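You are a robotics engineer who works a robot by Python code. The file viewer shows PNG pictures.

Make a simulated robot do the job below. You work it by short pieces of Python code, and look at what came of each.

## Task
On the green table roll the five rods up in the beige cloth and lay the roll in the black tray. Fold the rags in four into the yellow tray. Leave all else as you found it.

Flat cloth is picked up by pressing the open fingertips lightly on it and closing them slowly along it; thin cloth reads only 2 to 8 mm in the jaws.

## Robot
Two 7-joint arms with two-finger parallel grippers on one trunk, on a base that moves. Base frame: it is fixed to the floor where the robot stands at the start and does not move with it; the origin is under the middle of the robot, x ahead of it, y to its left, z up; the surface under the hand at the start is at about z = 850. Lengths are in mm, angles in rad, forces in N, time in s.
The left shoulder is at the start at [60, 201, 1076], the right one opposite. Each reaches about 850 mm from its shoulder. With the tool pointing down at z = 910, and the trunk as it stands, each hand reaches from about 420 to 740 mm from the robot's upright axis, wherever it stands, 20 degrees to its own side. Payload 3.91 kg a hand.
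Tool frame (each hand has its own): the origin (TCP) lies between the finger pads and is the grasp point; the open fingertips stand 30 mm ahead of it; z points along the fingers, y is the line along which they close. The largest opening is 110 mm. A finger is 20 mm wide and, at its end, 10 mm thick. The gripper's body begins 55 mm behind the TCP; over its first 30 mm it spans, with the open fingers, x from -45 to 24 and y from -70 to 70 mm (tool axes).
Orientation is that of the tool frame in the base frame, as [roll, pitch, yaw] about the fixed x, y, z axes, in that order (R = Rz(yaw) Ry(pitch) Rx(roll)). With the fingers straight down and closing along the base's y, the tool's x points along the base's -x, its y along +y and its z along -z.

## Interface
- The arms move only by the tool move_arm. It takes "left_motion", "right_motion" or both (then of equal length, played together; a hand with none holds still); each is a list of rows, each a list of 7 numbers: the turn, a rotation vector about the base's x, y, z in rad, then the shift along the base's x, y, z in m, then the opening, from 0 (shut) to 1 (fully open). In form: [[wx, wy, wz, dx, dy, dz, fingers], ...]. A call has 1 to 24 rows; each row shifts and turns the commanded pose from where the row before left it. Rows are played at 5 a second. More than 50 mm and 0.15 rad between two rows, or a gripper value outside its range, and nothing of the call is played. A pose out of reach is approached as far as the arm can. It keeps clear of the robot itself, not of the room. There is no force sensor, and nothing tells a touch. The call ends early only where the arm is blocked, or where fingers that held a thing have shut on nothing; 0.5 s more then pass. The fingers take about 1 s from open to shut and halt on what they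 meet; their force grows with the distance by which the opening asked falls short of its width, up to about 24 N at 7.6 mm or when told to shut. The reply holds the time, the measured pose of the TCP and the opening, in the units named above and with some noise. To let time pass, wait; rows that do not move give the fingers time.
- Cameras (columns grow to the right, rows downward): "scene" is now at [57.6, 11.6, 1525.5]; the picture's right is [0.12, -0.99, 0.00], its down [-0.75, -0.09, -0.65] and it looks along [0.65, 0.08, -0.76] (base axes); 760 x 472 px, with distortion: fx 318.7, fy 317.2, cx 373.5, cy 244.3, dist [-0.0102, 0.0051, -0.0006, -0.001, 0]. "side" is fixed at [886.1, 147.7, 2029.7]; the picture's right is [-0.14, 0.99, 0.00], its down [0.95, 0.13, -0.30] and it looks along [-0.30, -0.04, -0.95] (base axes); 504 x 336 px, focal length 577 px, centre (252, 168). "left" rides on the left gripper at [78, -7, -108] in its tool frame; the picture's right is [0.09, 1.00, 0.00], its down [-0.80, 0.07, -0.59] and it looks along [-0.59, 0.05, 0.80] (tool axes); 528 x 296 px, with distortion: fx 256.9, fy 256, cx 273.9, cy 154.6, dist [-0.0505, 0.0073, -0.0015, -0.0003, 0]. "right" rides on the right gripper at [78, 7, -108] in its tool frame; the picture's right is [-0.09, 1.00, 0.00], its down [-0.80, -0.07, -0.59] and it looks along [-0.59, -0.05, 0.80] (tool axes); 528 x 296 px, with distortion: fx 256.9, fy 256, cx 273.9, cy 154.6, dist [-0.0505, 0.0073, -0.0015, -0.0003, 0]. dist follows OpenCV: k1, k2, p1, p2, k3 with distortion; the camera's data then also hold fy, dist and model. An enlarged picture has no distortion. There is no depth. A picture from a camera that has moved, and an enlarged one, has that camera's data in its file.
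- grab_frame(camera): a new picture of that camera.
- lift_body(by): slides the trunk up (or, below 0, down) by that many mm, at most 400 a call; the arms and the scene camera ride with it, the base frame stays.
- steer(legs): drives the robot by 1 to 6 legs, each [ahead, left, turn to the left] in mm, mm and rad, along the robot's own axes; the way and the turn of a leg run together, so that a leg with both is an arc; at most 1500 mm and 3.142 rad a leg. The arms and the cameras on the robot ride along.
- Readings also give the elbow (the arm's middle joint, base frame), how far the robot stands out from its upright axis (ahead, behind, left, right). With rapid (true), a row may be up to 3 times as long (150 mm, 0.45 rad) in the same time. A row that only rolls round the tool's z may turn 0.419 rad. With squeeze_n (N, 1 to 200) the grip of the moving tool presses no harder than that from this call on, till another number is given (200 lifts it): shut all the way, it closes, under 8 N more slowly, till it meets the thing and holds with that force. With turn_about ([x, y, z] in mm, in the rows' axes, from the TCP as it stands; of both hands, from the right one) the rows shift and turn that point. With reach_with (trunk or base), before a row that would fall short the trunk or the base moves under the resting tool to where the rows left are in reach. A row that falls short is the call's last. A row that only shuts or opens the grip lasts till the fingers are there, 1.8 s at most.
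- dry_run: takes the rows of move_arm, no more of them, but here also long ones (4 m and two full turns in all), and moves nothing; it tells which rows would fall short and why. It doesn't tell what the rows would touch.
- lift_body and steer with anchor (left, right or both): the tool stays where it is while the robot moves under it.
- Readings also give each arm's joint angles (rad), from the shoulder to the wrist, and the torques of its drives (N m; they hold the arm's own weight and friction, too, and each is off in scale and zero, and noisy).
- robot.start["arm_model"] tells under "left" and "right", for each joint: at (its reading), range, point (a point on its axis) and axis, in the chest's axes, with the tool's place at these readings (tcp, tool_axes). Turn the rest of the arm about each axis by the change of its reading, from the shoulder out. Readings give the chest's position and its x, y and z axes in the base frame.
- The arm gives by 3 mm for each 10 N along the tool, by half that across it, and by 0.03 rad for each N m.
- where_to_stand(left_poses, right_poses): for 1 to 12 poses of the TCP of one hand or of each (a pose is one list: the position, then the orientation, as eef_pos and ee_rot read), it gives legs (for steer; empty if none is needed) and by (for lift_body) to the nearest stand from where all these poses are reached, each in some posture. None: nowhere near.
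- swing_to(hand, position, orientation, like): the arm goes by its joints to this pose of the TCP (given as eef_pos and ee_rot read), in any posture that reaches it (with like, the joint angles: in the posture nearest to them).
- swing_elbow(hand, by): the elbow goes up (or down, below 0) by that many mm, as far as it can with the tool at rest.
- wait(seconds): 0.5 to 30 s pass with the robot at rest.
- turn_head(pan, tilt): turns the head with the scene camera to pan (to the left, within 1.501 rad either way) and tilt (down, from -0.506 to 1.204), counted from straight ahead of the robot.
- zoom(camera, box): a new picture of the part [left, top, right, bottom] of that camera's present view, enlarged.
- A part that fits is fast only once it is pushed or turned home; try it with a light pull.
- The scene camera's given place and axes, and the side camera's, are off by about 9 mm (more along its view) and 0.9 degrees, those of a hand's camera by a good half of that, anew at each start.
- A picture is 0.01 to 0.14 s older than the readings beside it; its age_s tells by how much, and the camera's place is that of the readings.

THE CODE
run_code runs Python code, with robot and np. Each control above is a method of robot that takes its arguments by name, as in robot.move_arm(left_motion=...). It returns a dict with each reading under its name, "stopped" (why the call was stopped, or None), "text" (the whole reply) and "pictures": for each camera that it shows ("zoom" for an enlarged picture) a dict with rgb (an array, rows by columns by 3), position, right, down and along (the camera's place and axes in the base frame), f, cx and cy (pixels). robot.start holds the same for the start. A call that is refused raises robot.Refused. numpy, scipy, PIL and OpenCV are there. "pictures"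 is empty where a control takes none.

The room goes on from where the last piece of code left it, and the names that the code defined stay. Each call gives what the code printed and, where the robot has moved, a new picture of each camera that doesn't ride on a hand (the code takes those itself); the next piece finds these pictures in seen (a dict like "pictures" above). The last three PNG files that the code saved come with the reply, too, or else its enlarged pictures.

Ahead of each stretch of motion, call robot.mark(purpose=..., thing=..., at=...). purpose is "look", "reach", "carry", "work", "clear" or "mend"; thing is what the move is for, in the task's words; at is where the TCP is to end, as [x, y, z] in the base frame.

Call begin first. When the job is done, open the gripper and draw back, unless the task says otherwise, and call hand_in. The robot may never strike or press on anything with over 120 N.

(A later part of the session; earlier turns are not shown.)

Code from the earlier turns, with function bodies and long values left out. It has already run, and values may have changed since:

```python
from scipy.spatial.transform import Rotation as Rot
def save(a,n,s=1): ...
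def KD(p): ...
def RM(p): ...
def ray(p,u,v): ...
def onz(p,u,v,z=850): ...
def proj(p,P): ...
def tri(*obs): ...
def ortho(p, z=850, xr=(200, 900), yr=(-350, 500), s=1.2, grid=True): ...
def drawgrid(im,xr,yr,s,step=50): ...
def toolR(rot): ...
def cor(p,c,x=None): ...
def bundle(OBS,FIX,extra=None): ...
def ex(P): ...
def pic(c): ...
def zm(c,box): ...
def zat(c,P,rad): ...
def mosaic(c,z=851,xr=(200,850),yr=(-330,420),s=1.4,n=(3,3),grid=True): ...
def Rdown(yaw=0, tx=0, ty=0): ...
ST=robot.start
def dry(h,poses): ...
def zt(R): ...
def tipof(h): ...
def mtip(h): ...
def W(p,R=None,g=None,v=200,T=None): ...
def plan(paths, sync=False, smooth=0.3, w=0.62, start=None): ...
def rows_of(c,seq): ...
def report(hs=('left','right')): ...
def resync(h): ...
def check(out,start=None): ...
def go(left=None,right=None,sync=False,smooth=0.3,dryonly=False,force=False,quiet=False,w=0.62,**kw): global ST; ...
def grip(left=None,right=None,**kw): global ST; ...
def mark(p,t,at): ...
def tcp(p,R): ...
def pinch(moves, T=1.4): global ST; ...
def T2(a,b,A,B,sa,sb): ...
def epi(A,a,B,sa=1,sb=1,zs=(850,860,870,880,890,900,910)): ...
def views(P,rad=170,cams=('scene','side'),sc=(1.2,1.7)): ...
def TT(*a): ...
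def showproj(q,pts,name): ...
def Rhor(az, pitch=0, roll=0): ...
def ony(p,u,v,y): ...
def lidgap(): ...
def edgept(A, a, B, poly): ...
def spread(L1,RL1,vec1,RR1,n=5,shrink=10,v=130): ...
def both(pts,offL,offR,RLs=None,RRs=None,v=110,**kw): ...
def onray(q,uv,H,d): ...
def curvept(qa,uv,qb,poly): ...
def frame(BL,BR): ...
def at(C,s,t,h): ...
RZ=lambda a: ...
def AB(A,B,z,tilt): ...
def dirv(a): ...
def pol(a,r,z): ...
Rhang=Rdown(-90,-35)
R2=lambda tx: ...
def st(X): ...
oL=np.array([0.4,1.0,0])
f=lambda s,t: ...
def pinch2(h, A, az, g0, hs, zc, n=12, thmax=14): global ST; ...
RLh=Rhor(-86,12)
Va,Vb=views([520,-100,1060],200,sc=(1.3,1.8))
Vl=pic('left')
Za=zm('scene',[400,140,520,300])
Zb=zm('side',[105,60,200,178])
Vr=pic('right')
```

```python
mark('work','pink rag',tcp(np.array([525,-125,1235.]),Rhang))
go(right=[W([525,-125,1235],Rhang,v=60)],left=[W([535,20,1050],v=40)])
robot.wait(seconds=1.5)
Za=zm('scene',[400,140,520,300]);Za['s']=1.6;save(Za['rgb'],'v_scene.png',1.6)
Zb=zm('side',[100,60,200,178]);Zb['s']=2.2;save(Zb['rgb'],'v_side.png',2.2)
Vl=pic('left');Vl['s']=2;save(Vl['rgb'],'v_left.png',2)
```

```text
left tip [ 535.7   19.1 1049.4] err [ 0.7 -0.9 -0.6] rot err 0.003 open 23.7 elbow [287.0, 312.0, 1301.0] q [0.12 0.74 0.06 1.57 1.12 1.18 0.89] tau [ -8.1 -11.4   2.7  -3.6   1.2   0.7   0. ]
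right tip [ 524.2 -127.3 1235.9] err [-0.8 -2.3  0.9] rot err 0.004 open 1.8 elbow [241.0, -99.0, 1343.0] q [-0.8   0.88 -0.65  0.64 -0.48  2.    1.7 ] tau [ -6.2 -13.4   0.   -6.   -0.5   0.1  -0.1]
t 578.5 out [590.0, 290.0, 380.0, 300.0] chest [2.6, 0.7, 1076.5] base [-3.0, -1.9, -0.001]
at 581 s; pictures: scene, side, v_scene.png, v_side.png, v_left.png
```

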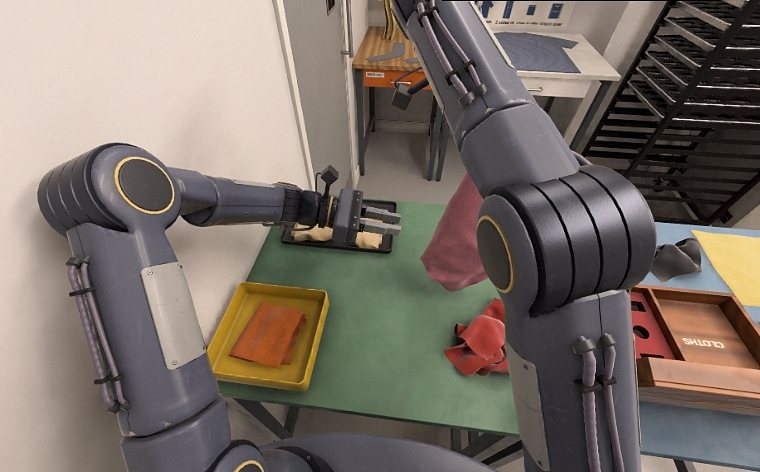

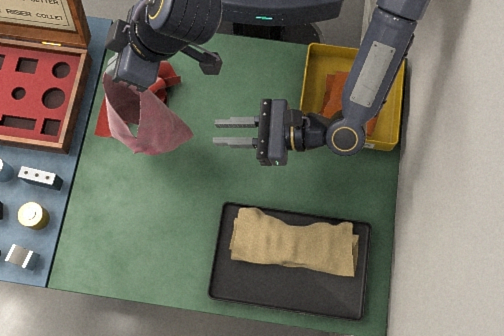

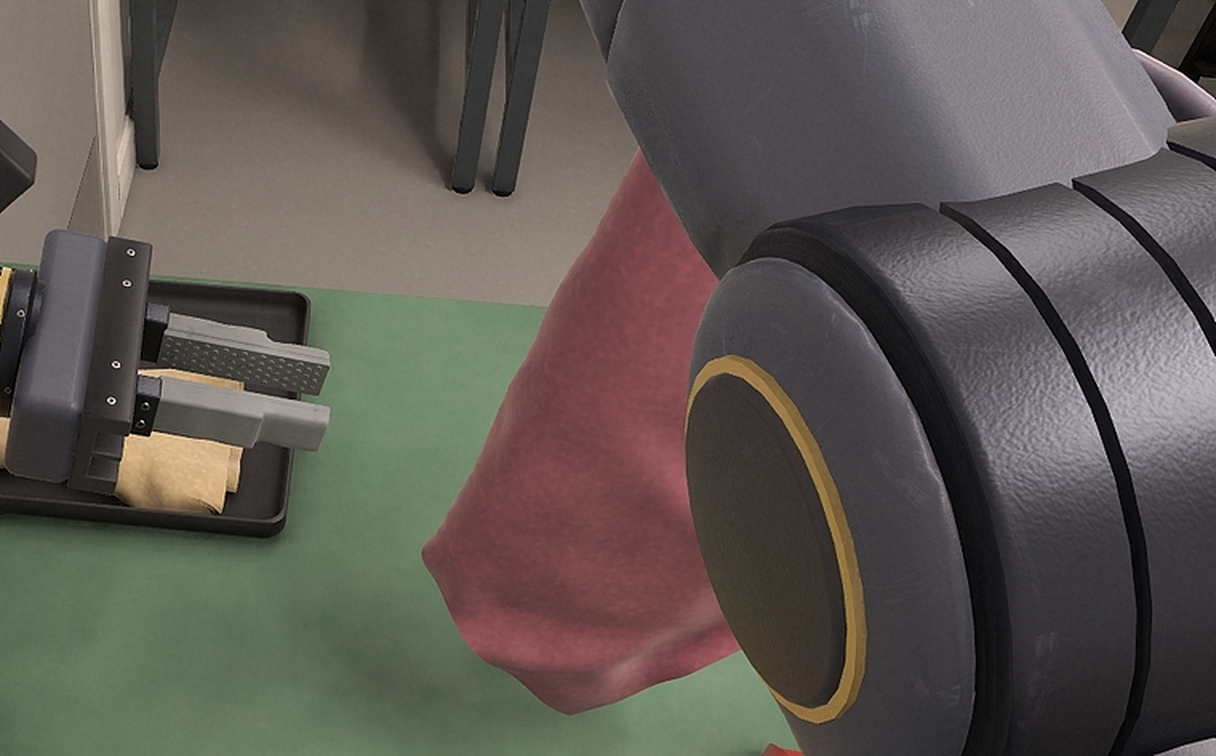

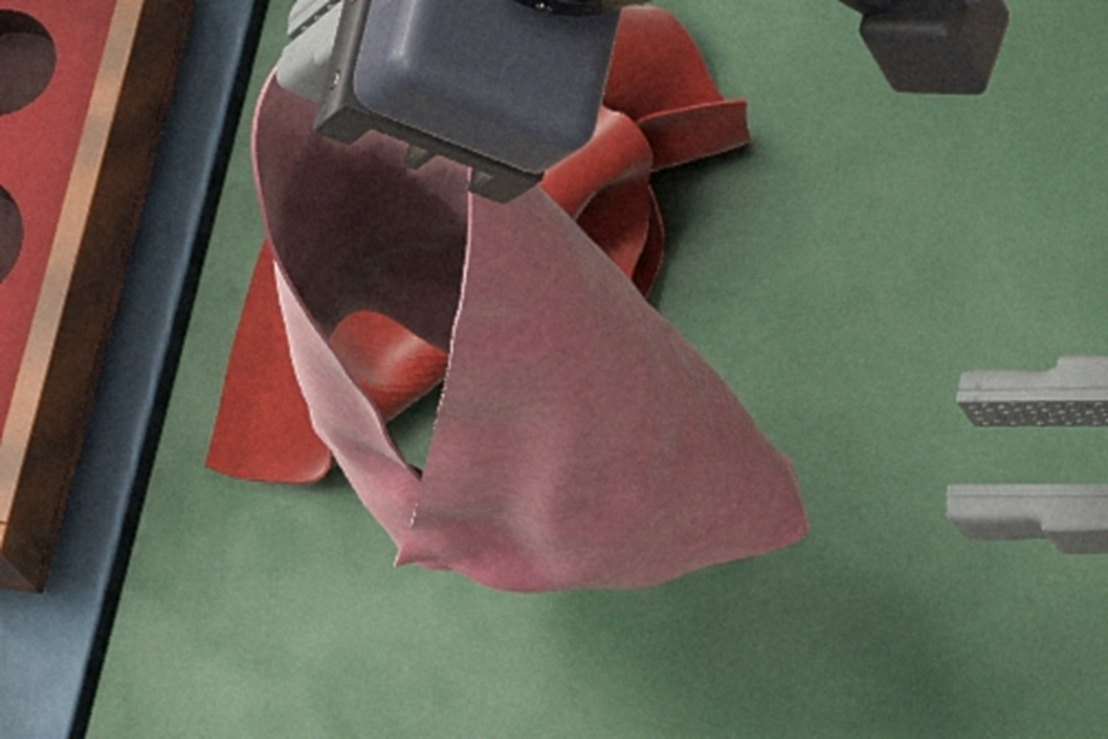

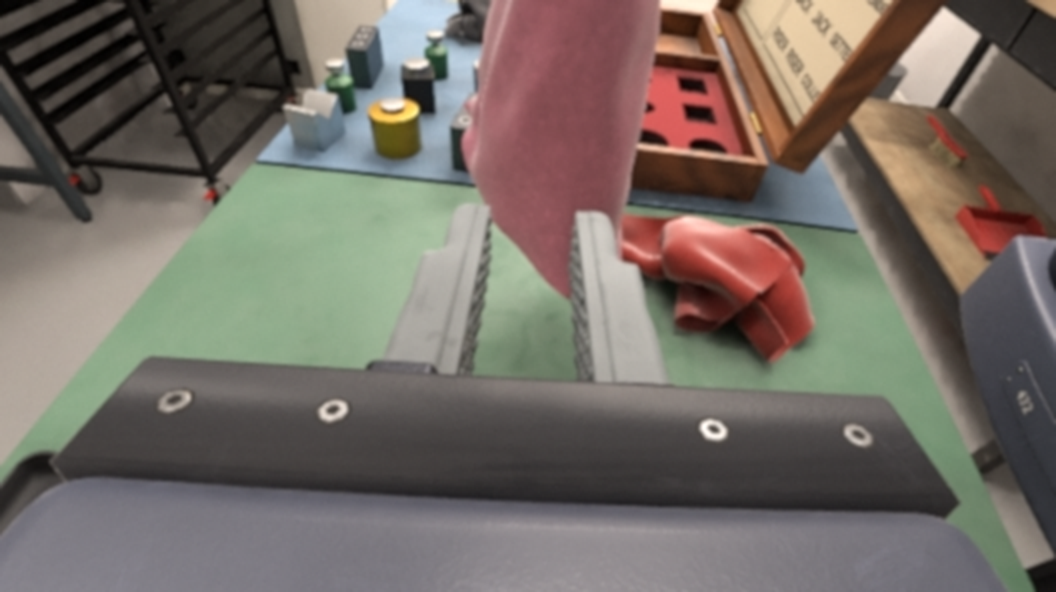

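```python
TT((Zb,(398,565)),(Vl,(470,100)))
Rh2=RZ(105)*Rhang
pth=[W([530,-150,1235],RZ(50)*Rhang,v=60),W([540,-150,1235],Rh2,v=60)]
mark('work','pink rag',tcp(np.array([540,-150,1235.]),Rh2))
go(right=pth,w=0.5)
robot.wait(seconds=2)
Za=zm('scene',[400,150,520,300]);Za['s']=1.6;save(Za['rgb'],'v_scene.png',1.6)
Zb=zm('side',[90,70,200,185]);Zb['s']=2.2;save(Zb['rgb'],'v_side.png',2.2)
Vl=zm('left',[150,0,390,190]);Vl['s']=2;save(Vl['rgb'],'v_left.png',2)
```

```text
[ 584.1 -144.7 1008.8] [4. 4.]
right tip [ 538.6 -152.9 1235.5] err [-1.4 -2.9  0.5] rot err 0.005 open 1.8 elbow [107.0, -280.0, 1401.0] q [-0.68  0.18 -0.37  1.42 -0.29  1.04  0.04] tau [-5.2 -5.5  3.  -6.9 -0.  -0.7  0. ]
t 585.7 out [590.0, 290.0, 380.0, 350.0] chest [2.2, 0.1, 1075.9] base [-3.0, -1.9, -0.001]
at 588 s; pictures: scene, side, v_scene.png, v_side.png, v_left.png
```

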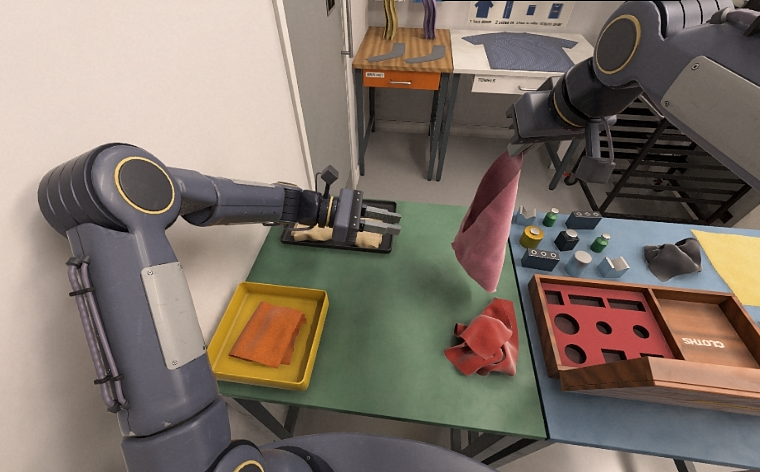

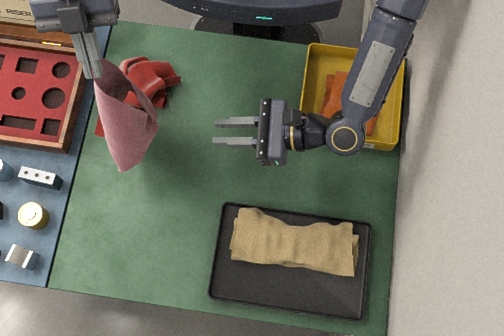

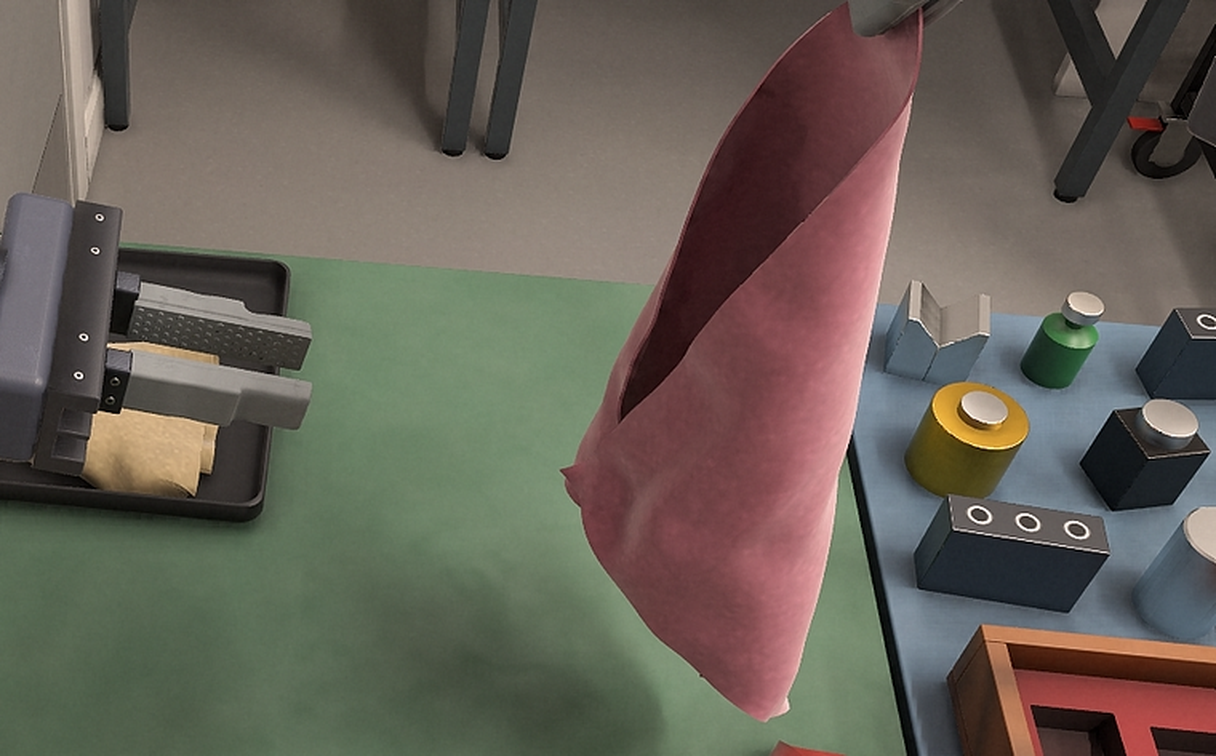

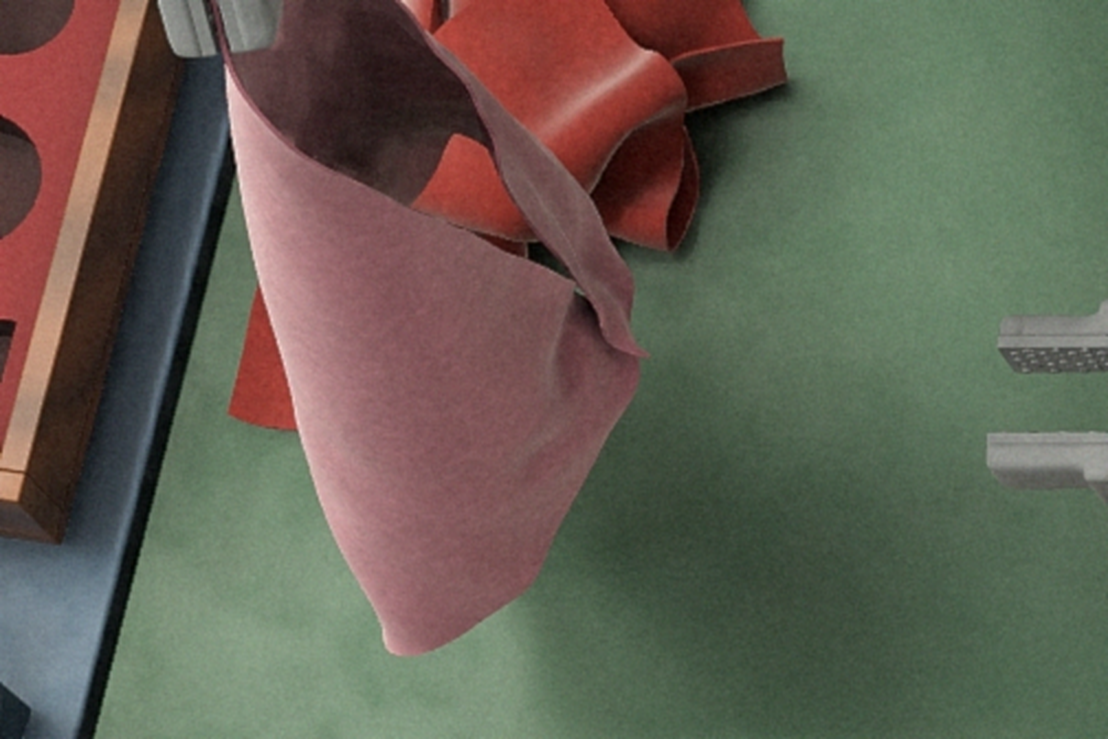

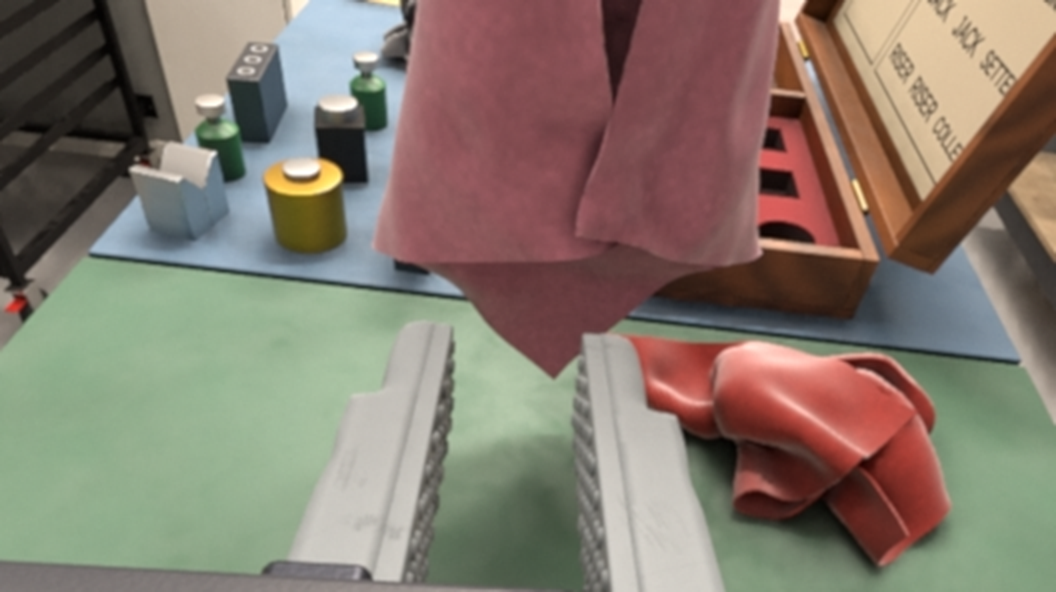

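```python
TT((Zb,(650,355)),(Vl,(577,235)),(Za,(560,470)))
Rh3=Rot.from_rotvec(dirv(15)*np.radians(32))*Rh2
go(right=[W([540,-145,1235],Rh3,v=60)],w=0.45)
robot.wait(seconds=1.5)
Za=zm('scene',[400,150,520,300]);Za['s']=1.6;save(Za['rgb'],'v_scene.png',1.6)
Zb=zm('side',[90,70,200,185]);Zb['s']=2.2;save(Zb['rgb'],'v_side.png',2.2)
Vl=zm('left',[150,0,390,190]);Vl['s']=2;save(Vl['rgb'],'v_left.png',2)
```

```text
[ 525.5  -88.9 1018.3] [1.2 0.8 0.6]
right tip [ 539.3 -147.7 1235.3] err [-0.7 -2.7  0.3] rot err 0.005 open 1.8 elbow [121.0, -292.0, 1396.0] q [-0.38  0.2  -0.35  1.39  0.39  1.1  -0.22] tau [-4.3 -7.7  2.8 -6.5  0.8 -0.5 -0. ]
t 589.6 out [590.0, 290.0, 380.0, 350.0] chest [2.2, 0.0, 1075.9] base [-3.0, -1.9, -0.001]
at 591 s; pictures: scene, side, v_scene.png, v_side.png, v_left.png
```

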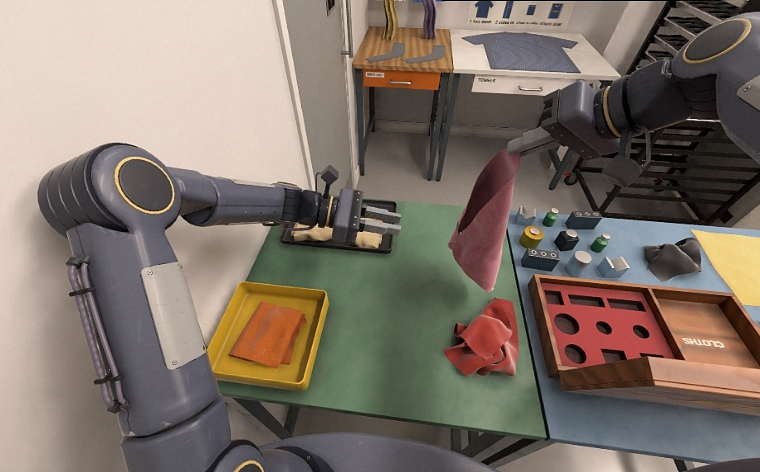

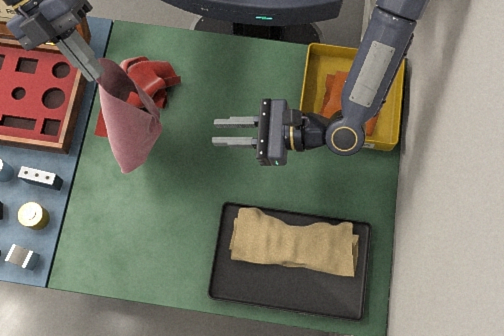

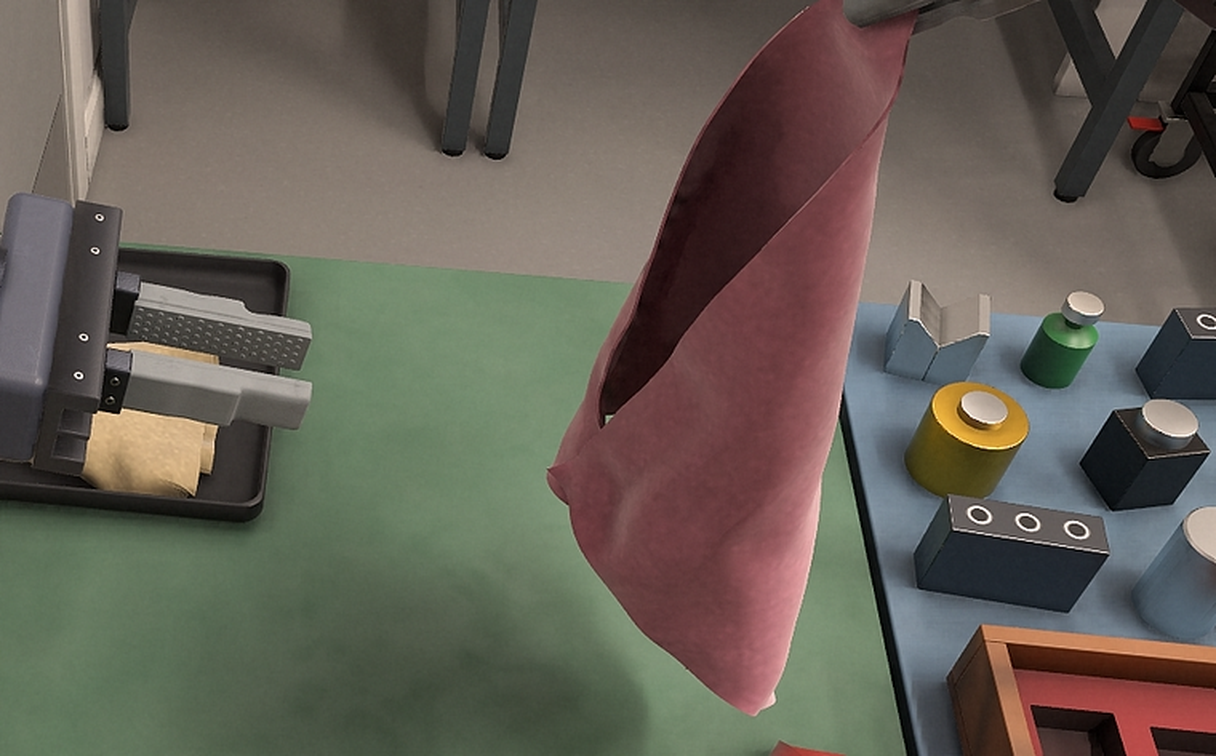

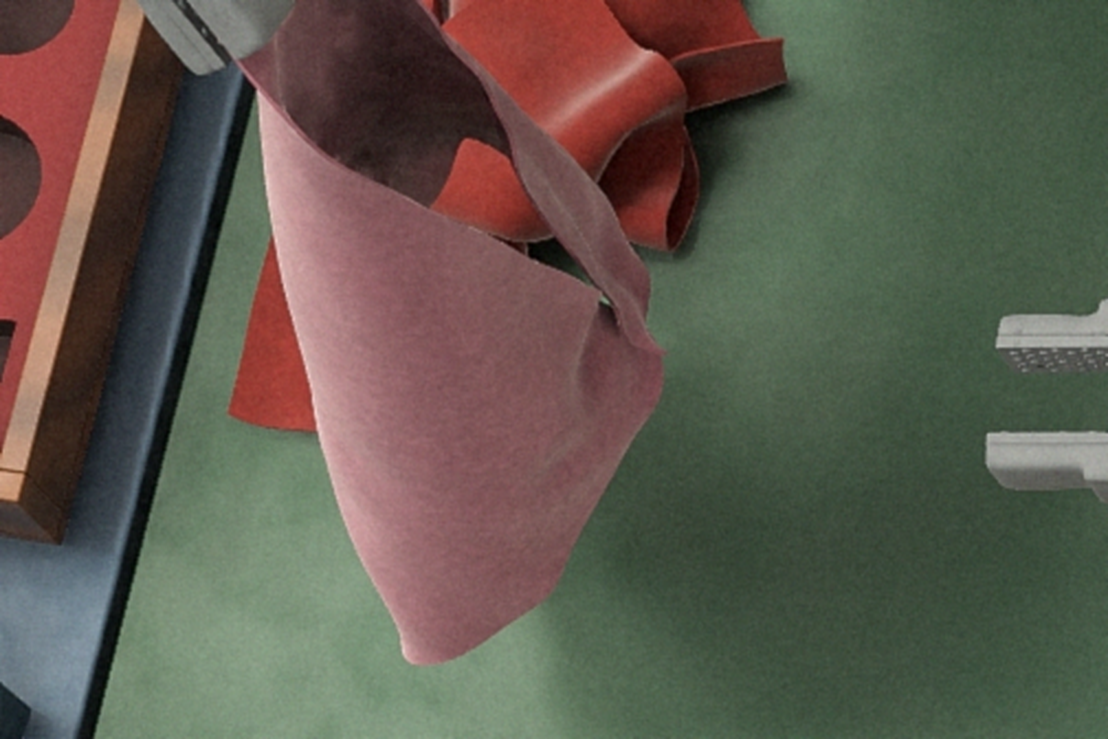

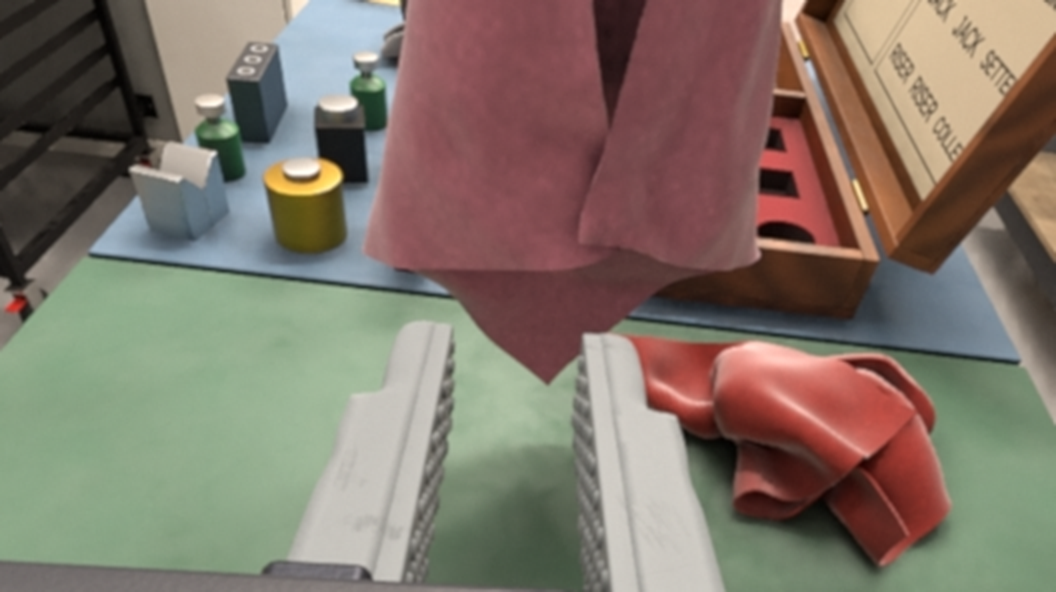

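```python
co=TT((Vl,(582,242)),(Za,(548,468)))
print('outer edge')
PO=[curvept(Vl,uv,Za,[(548,468),(605,428),(660,365),(720,290),(810,200),(890,115)]) for uv in [(582,215),(600,165),(612,110),(625,65),(640,3)]]
print('inner edge')
PI=[curvept(Vl,uv,Za,[(605,428),(602,390),(620,340),(640,290),(665,220),(700,140)]) for uv in [(607,115),(600,60),(595,3)]]
print('outer bottom')
PB=[curvept(Vl,uv,Za,[(548,468),(568,500),(578,545),(610,595),(645,632),(700,672),(755,715)]) for uv in [(620,246),(660,260),(700,268),(758,258)]]
Zl=zm('left',[255,40,325,100]);Zl['s']=2.2;save(Zl['rgb'],'v_left.png',2.2)
Zb2=zm('side',[140,108,172,140]);save(Zb2['rgb'],'v_side.png',2.2)
Za2=zm('scene',[438,225,478,262]);save(Za2['rgb'],'v_scene.png',1.4)
```

```text
[ 524.5  -83.  1019.4] [0.7 0.7]
outer edge
(582, 215) [ 525.1  -87.2 1025.5] 0.2 [560. 460.]
(600, 165) [ 521.7  -93.3 1039.2] 0.0 [581. 445.]
(612, 110) [ 520.3 -100.7 1052.7] 0.0 [607. 426.]
(625, 65) [ 518.3 -103.5 1064.2] 0.5 [620. 411.]
(640, 3) [ 516.8 -108.2 1079.2] 0.1 [641. 387.]
inner edge
(607, 115) [ 521.7 -100.1 1051.3] 0.2 [605. 425.]
(600, 60) [ 525.9  -96.4 1067.5] 0.2 [603. 388.]
(595, 3) [ 529.1  -98.  1080.8] 0.0 [613. 359.]
outer bottom
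(620, 246) [ 511.5  -92.6 1013.5] 0.1 [569. 505.]
(660, 260) [ 497.   -96.5 1007.6] 0.1 [577. 542.]
(700, 268) [ 480.8 -109.3  998.7] 0.1 [607. 590.]
(758, 258) [ 446.3 -171.1  970.1] 1.9 [755. 715.]
at 591 s; pictures: v_left.png, v_side.png, v_scene.png
```

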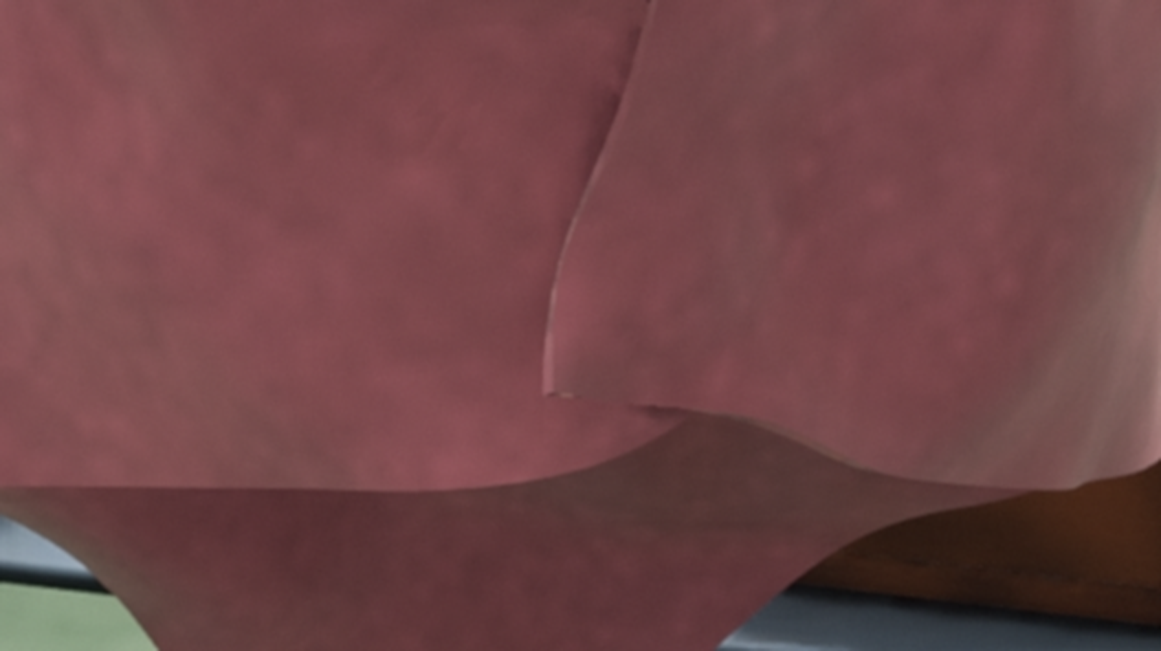

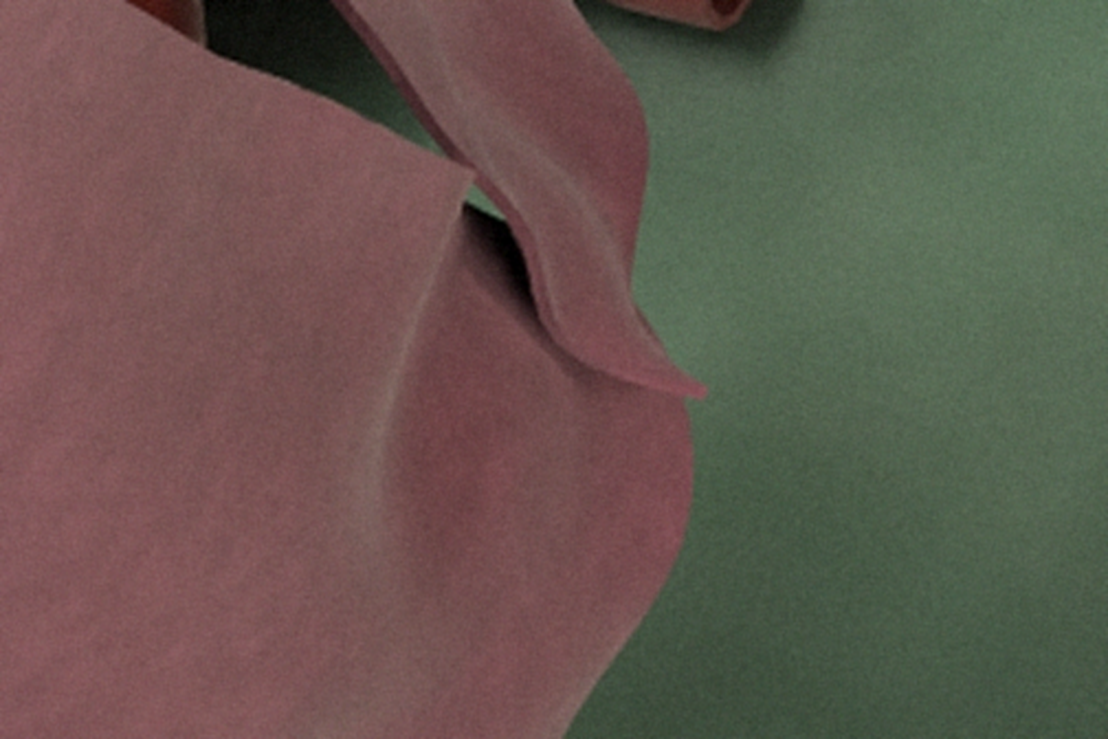

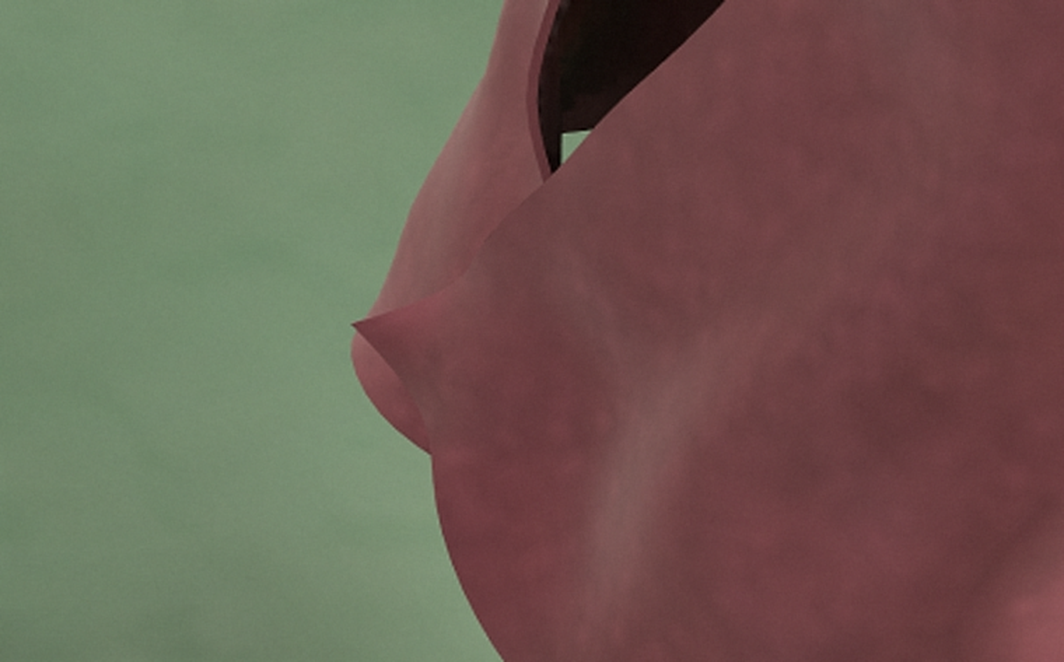

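```python
RL2=Rhor(-108,10)
mark('reach','pink rag',tcp(np.array([535,-65,1112.]),RL2))
go(left=[W([535,-65,1112],RL2,26,v=110)])
Za=zm('scene',[420,165,510,265]);Za['s']=1.6;save(Za['rgb'],'v_scene.png',1.6)
Zb=zm('side',[100,65,190,150]);Zb['s']=2.2;save(Zb['rgb'],'v_side.png',2.2)
Vl=zm('left',[170,0,370,200]);Vl['s']=2.6;save(Vl['rgb'],'v_left.png',2.6)
```

```text
left tip [ 535.7  -65.9 1111. ] err [ 0.7 -0.9 -1. ] rot err 0.004 open 26.9 elbow [332.0, 252.0, 1271.0] q [-0.07  0.94  0.12  1.12  0.94  1.48  1.19] tau [ -8.6 -13.7   2.7  -4.3   1.6   0.4   0. ]
t 593.9 out [660.0, 290.0, 320.0, 350.0] chest [2.4, -0.3, 1075.9] base [-3.0, -1.9, -0.001]
at 594 s; pictures: scene, side, v_scene.png, v_side.png, v_left.png
```

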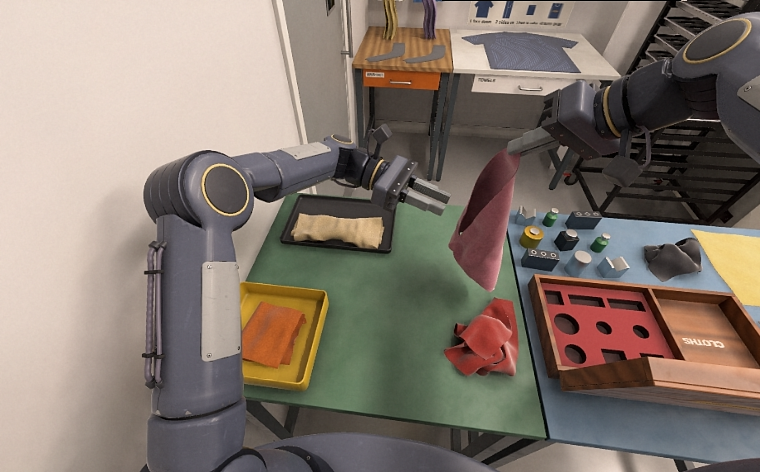

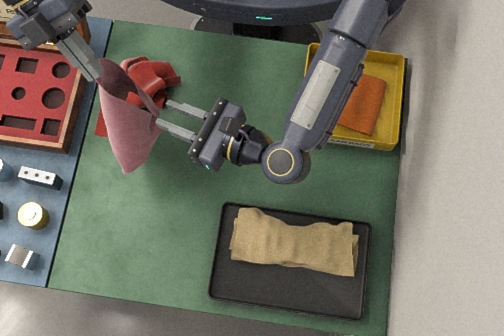

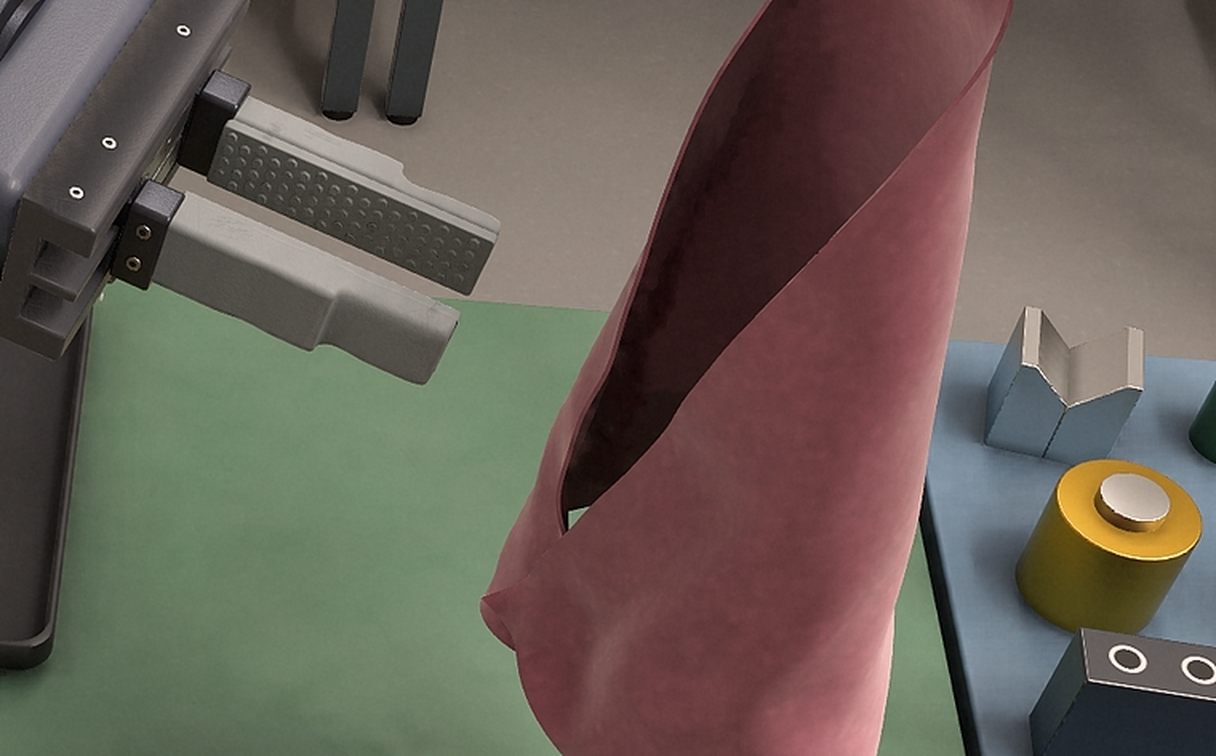

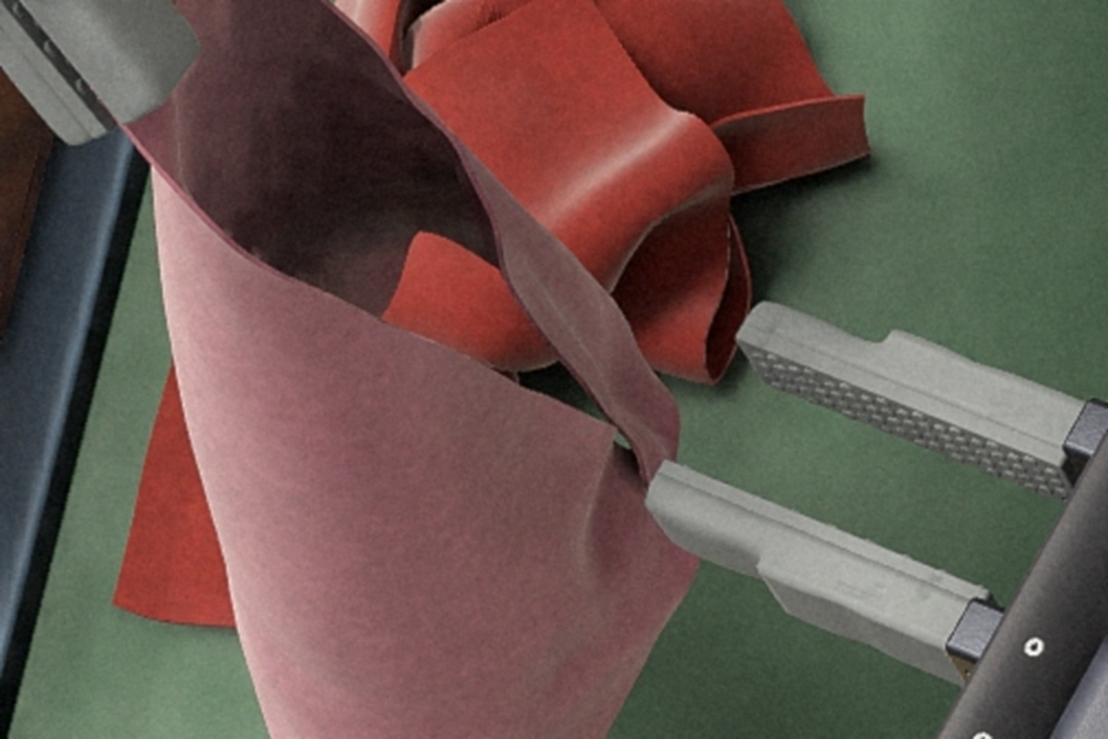

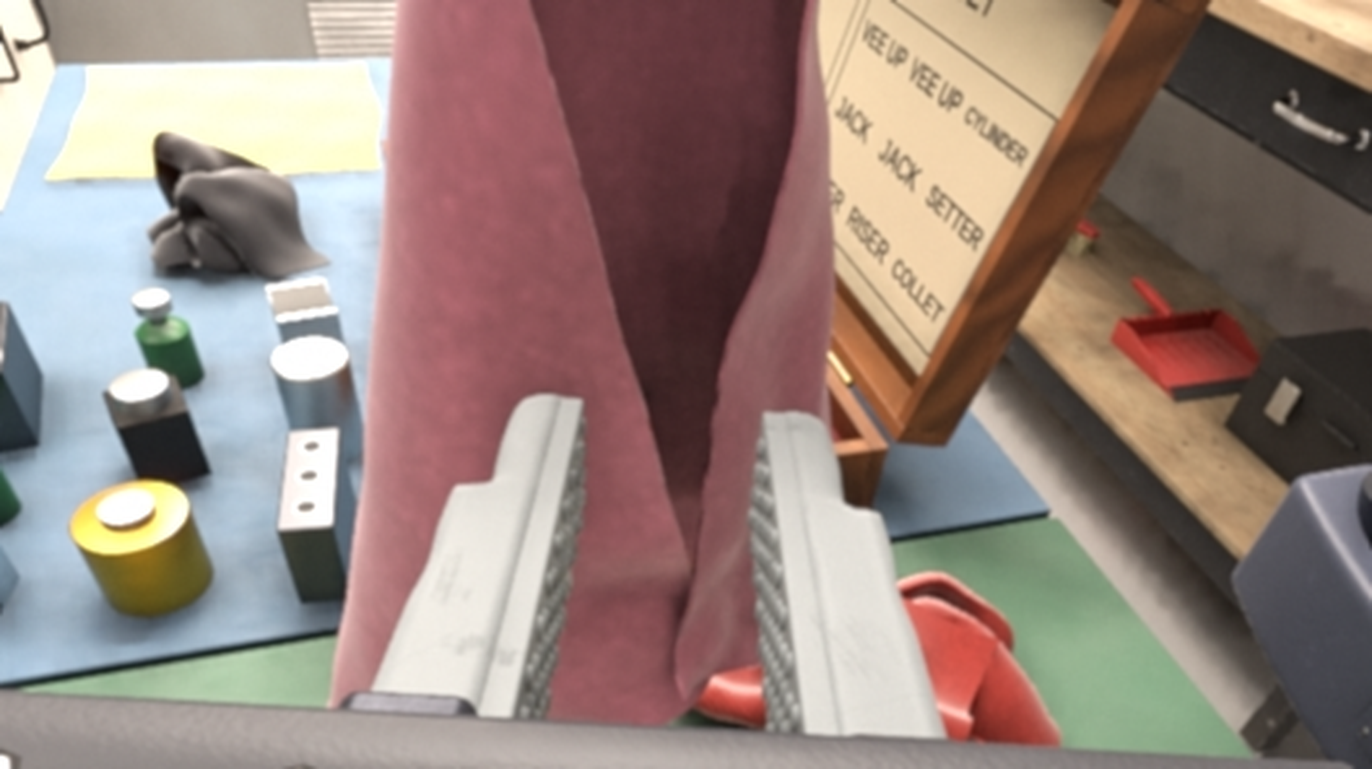

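```python
print('outer')
oa=[(483,597),(520,575),(567,532),(620,480),(668,425),(720,357),(780,295),(830,240),(900,165),(960,95)]
PO=np.array([curvept(Vl,uv,Za,oa) for uv in [(678,645),(692,580),(706,470),(718,390),(735,320),(765,230),(795,130)]])
print('inner')
ia=[(567,532),(563,490),(580,430),(610,365),(630,290),(660,210),(695,120)]
PI=np.array([curvept(Vl,uv,Za,ia) for uv in [(690,565),(660,460),(625,350),(600,250),(575,160)]])
f=dirv(-108);s=dirv(-18)
print('outer (fwd,side,z)\n',np.c_[PO@f,PO@s,PO[:,2]].round(0));print('inner\n',np.c_[PI@f,PI@s,PI[:,2]].round(0))
print('corner',co@f,co@s,co[2],' tip',mtip('left')@f,mtip('left')@s)
print('bottom',[(round(p@f),round(p@s),round(p[2])) for p in PB])
for uv in [(830,200),(826,400)]:
    o=Vl['position'];d=onz(Vl,uv[0]/2.6,uv[1]/2.6,1000)-o
    for ff in(-35,-20): 
        t=(ff-o@f)/(d@f);p=o+t*d;print(uv,round(p@f),round(p@s),round(p[2]))
```

```text
outer
(678, 645) [ 521.1  -92.  1031.3] 0.1 [520. 575.]
(692, 580) [ 517.3  -97.3 1047.7] 0.2 [552. 545.]
(706, 470) [ 513.5 -106.1 1072.9] 0.3 [607. 493.]
(718, 390) [ 510.8 -111.  1090. ] 0.1 [642. 455.]
(735, 320) [ 507.7 -114.2 1104.6] 0.3 [670. 423.]
(765, 230) [ 502.7 -116.6 1122.2] 0.1 [698. 385.]
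(795, 130) [ 498.  -119.5 1139.4] 0.3 [730. 346.]
inner
(690, 565) [ 518.   -99.6 1051.7] 2.1 [567. 532.]
(660, 460) [ 526.5  -98.5 1083.4] 0.1 [582. 426.]
(625, 350) [ 533.5 -102.6 1107.4] 0.1 [617. 339.]
(600, 250) [ 538.1 -104.  1126.9] 0.0 [638. 268.]
(575, 160) [ 541.8 -106.  1141.4] 0.2 [659. 213.]
outer (fwd,side,z)
 [[ -73.  524. 1031.]
 [ -67.  522. 1048.]
 [ -58.  521. 1073.]
 [ -52.  520. 1090.]
 [ -48.  518. 1105.]
 [ -44.  514. 1122.]
 [ -40.  511. 1139.]]
inner
 [[ -65.  523. 1052.]
 [ -69.  531. 1083.]
 [ -67.  539. 1107.]
 [ -67.  544. 1127.]
 [ -67.  548. 1141.]]
corner -83.1348860844209 524.5076644847649 1019.4263111159394  tip -102.83417378180174 529.8287192250375
bottom [(-70, 515, 1013), (-62, 503, 1008), (-45, 491, 999), (25, 477, 970)]
(830, 200) -35 501 1125
(830, 200) -20 499 1118
(826, 400) -35 494 1078
(826, 400) -20 491 1068
at 594 s; pictures: none, as the robot has not moved
```

```python
def fs(ff,ss,z): return f*ff+s*ss+np.array([0,0,z])
mark('reach','pink rag',tcp(fs(-66,517,1023),RL2))
go(left=[W(fs(-72,510,1110)+oL,RL2,26,v=70),W(fs(-32,510,1104)+oL,RL2,26,v=50),W(fs(-36,516,1088)+oL,RL2,14,v=30,T=0.7)])
Za=zm('scene',[420,175,510,275]);Za['s']=1.6;save(Za['rgb'],'v_scene.png',1.6)
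Zb=zm('side',[110,75,190,150]);Zb['s']=2.2;save(Zb['rgb'],'v_side.png',2.2)
Vl=zm('left',[190,20,370,200]);Vl['s']=2.4;save(Vl['rgb'],'v_left.png',2.4)
```

```text
left tip [ 503.5 -125.3 1087.1] err [ 1.2 -1.1 -0.9] rot err 0.004 open 13.8 elbow [332.0, 232.0, 1274.0] q [-0.14  0.95  0.15  1.26  0.98  1.31  1.12] tau [ -8.9 -13.3   3.   -3.9   1.5   0.5   0. ]
t 596.7 out [630.0, 290.0, 300.0, 350.0] chest [2.3, -0.5, 1075.9] base [-3.0, -1.9, -0.001]
at 598 s; pictures: scene, side, v_scene.png, v_side.png, v_left.png
```

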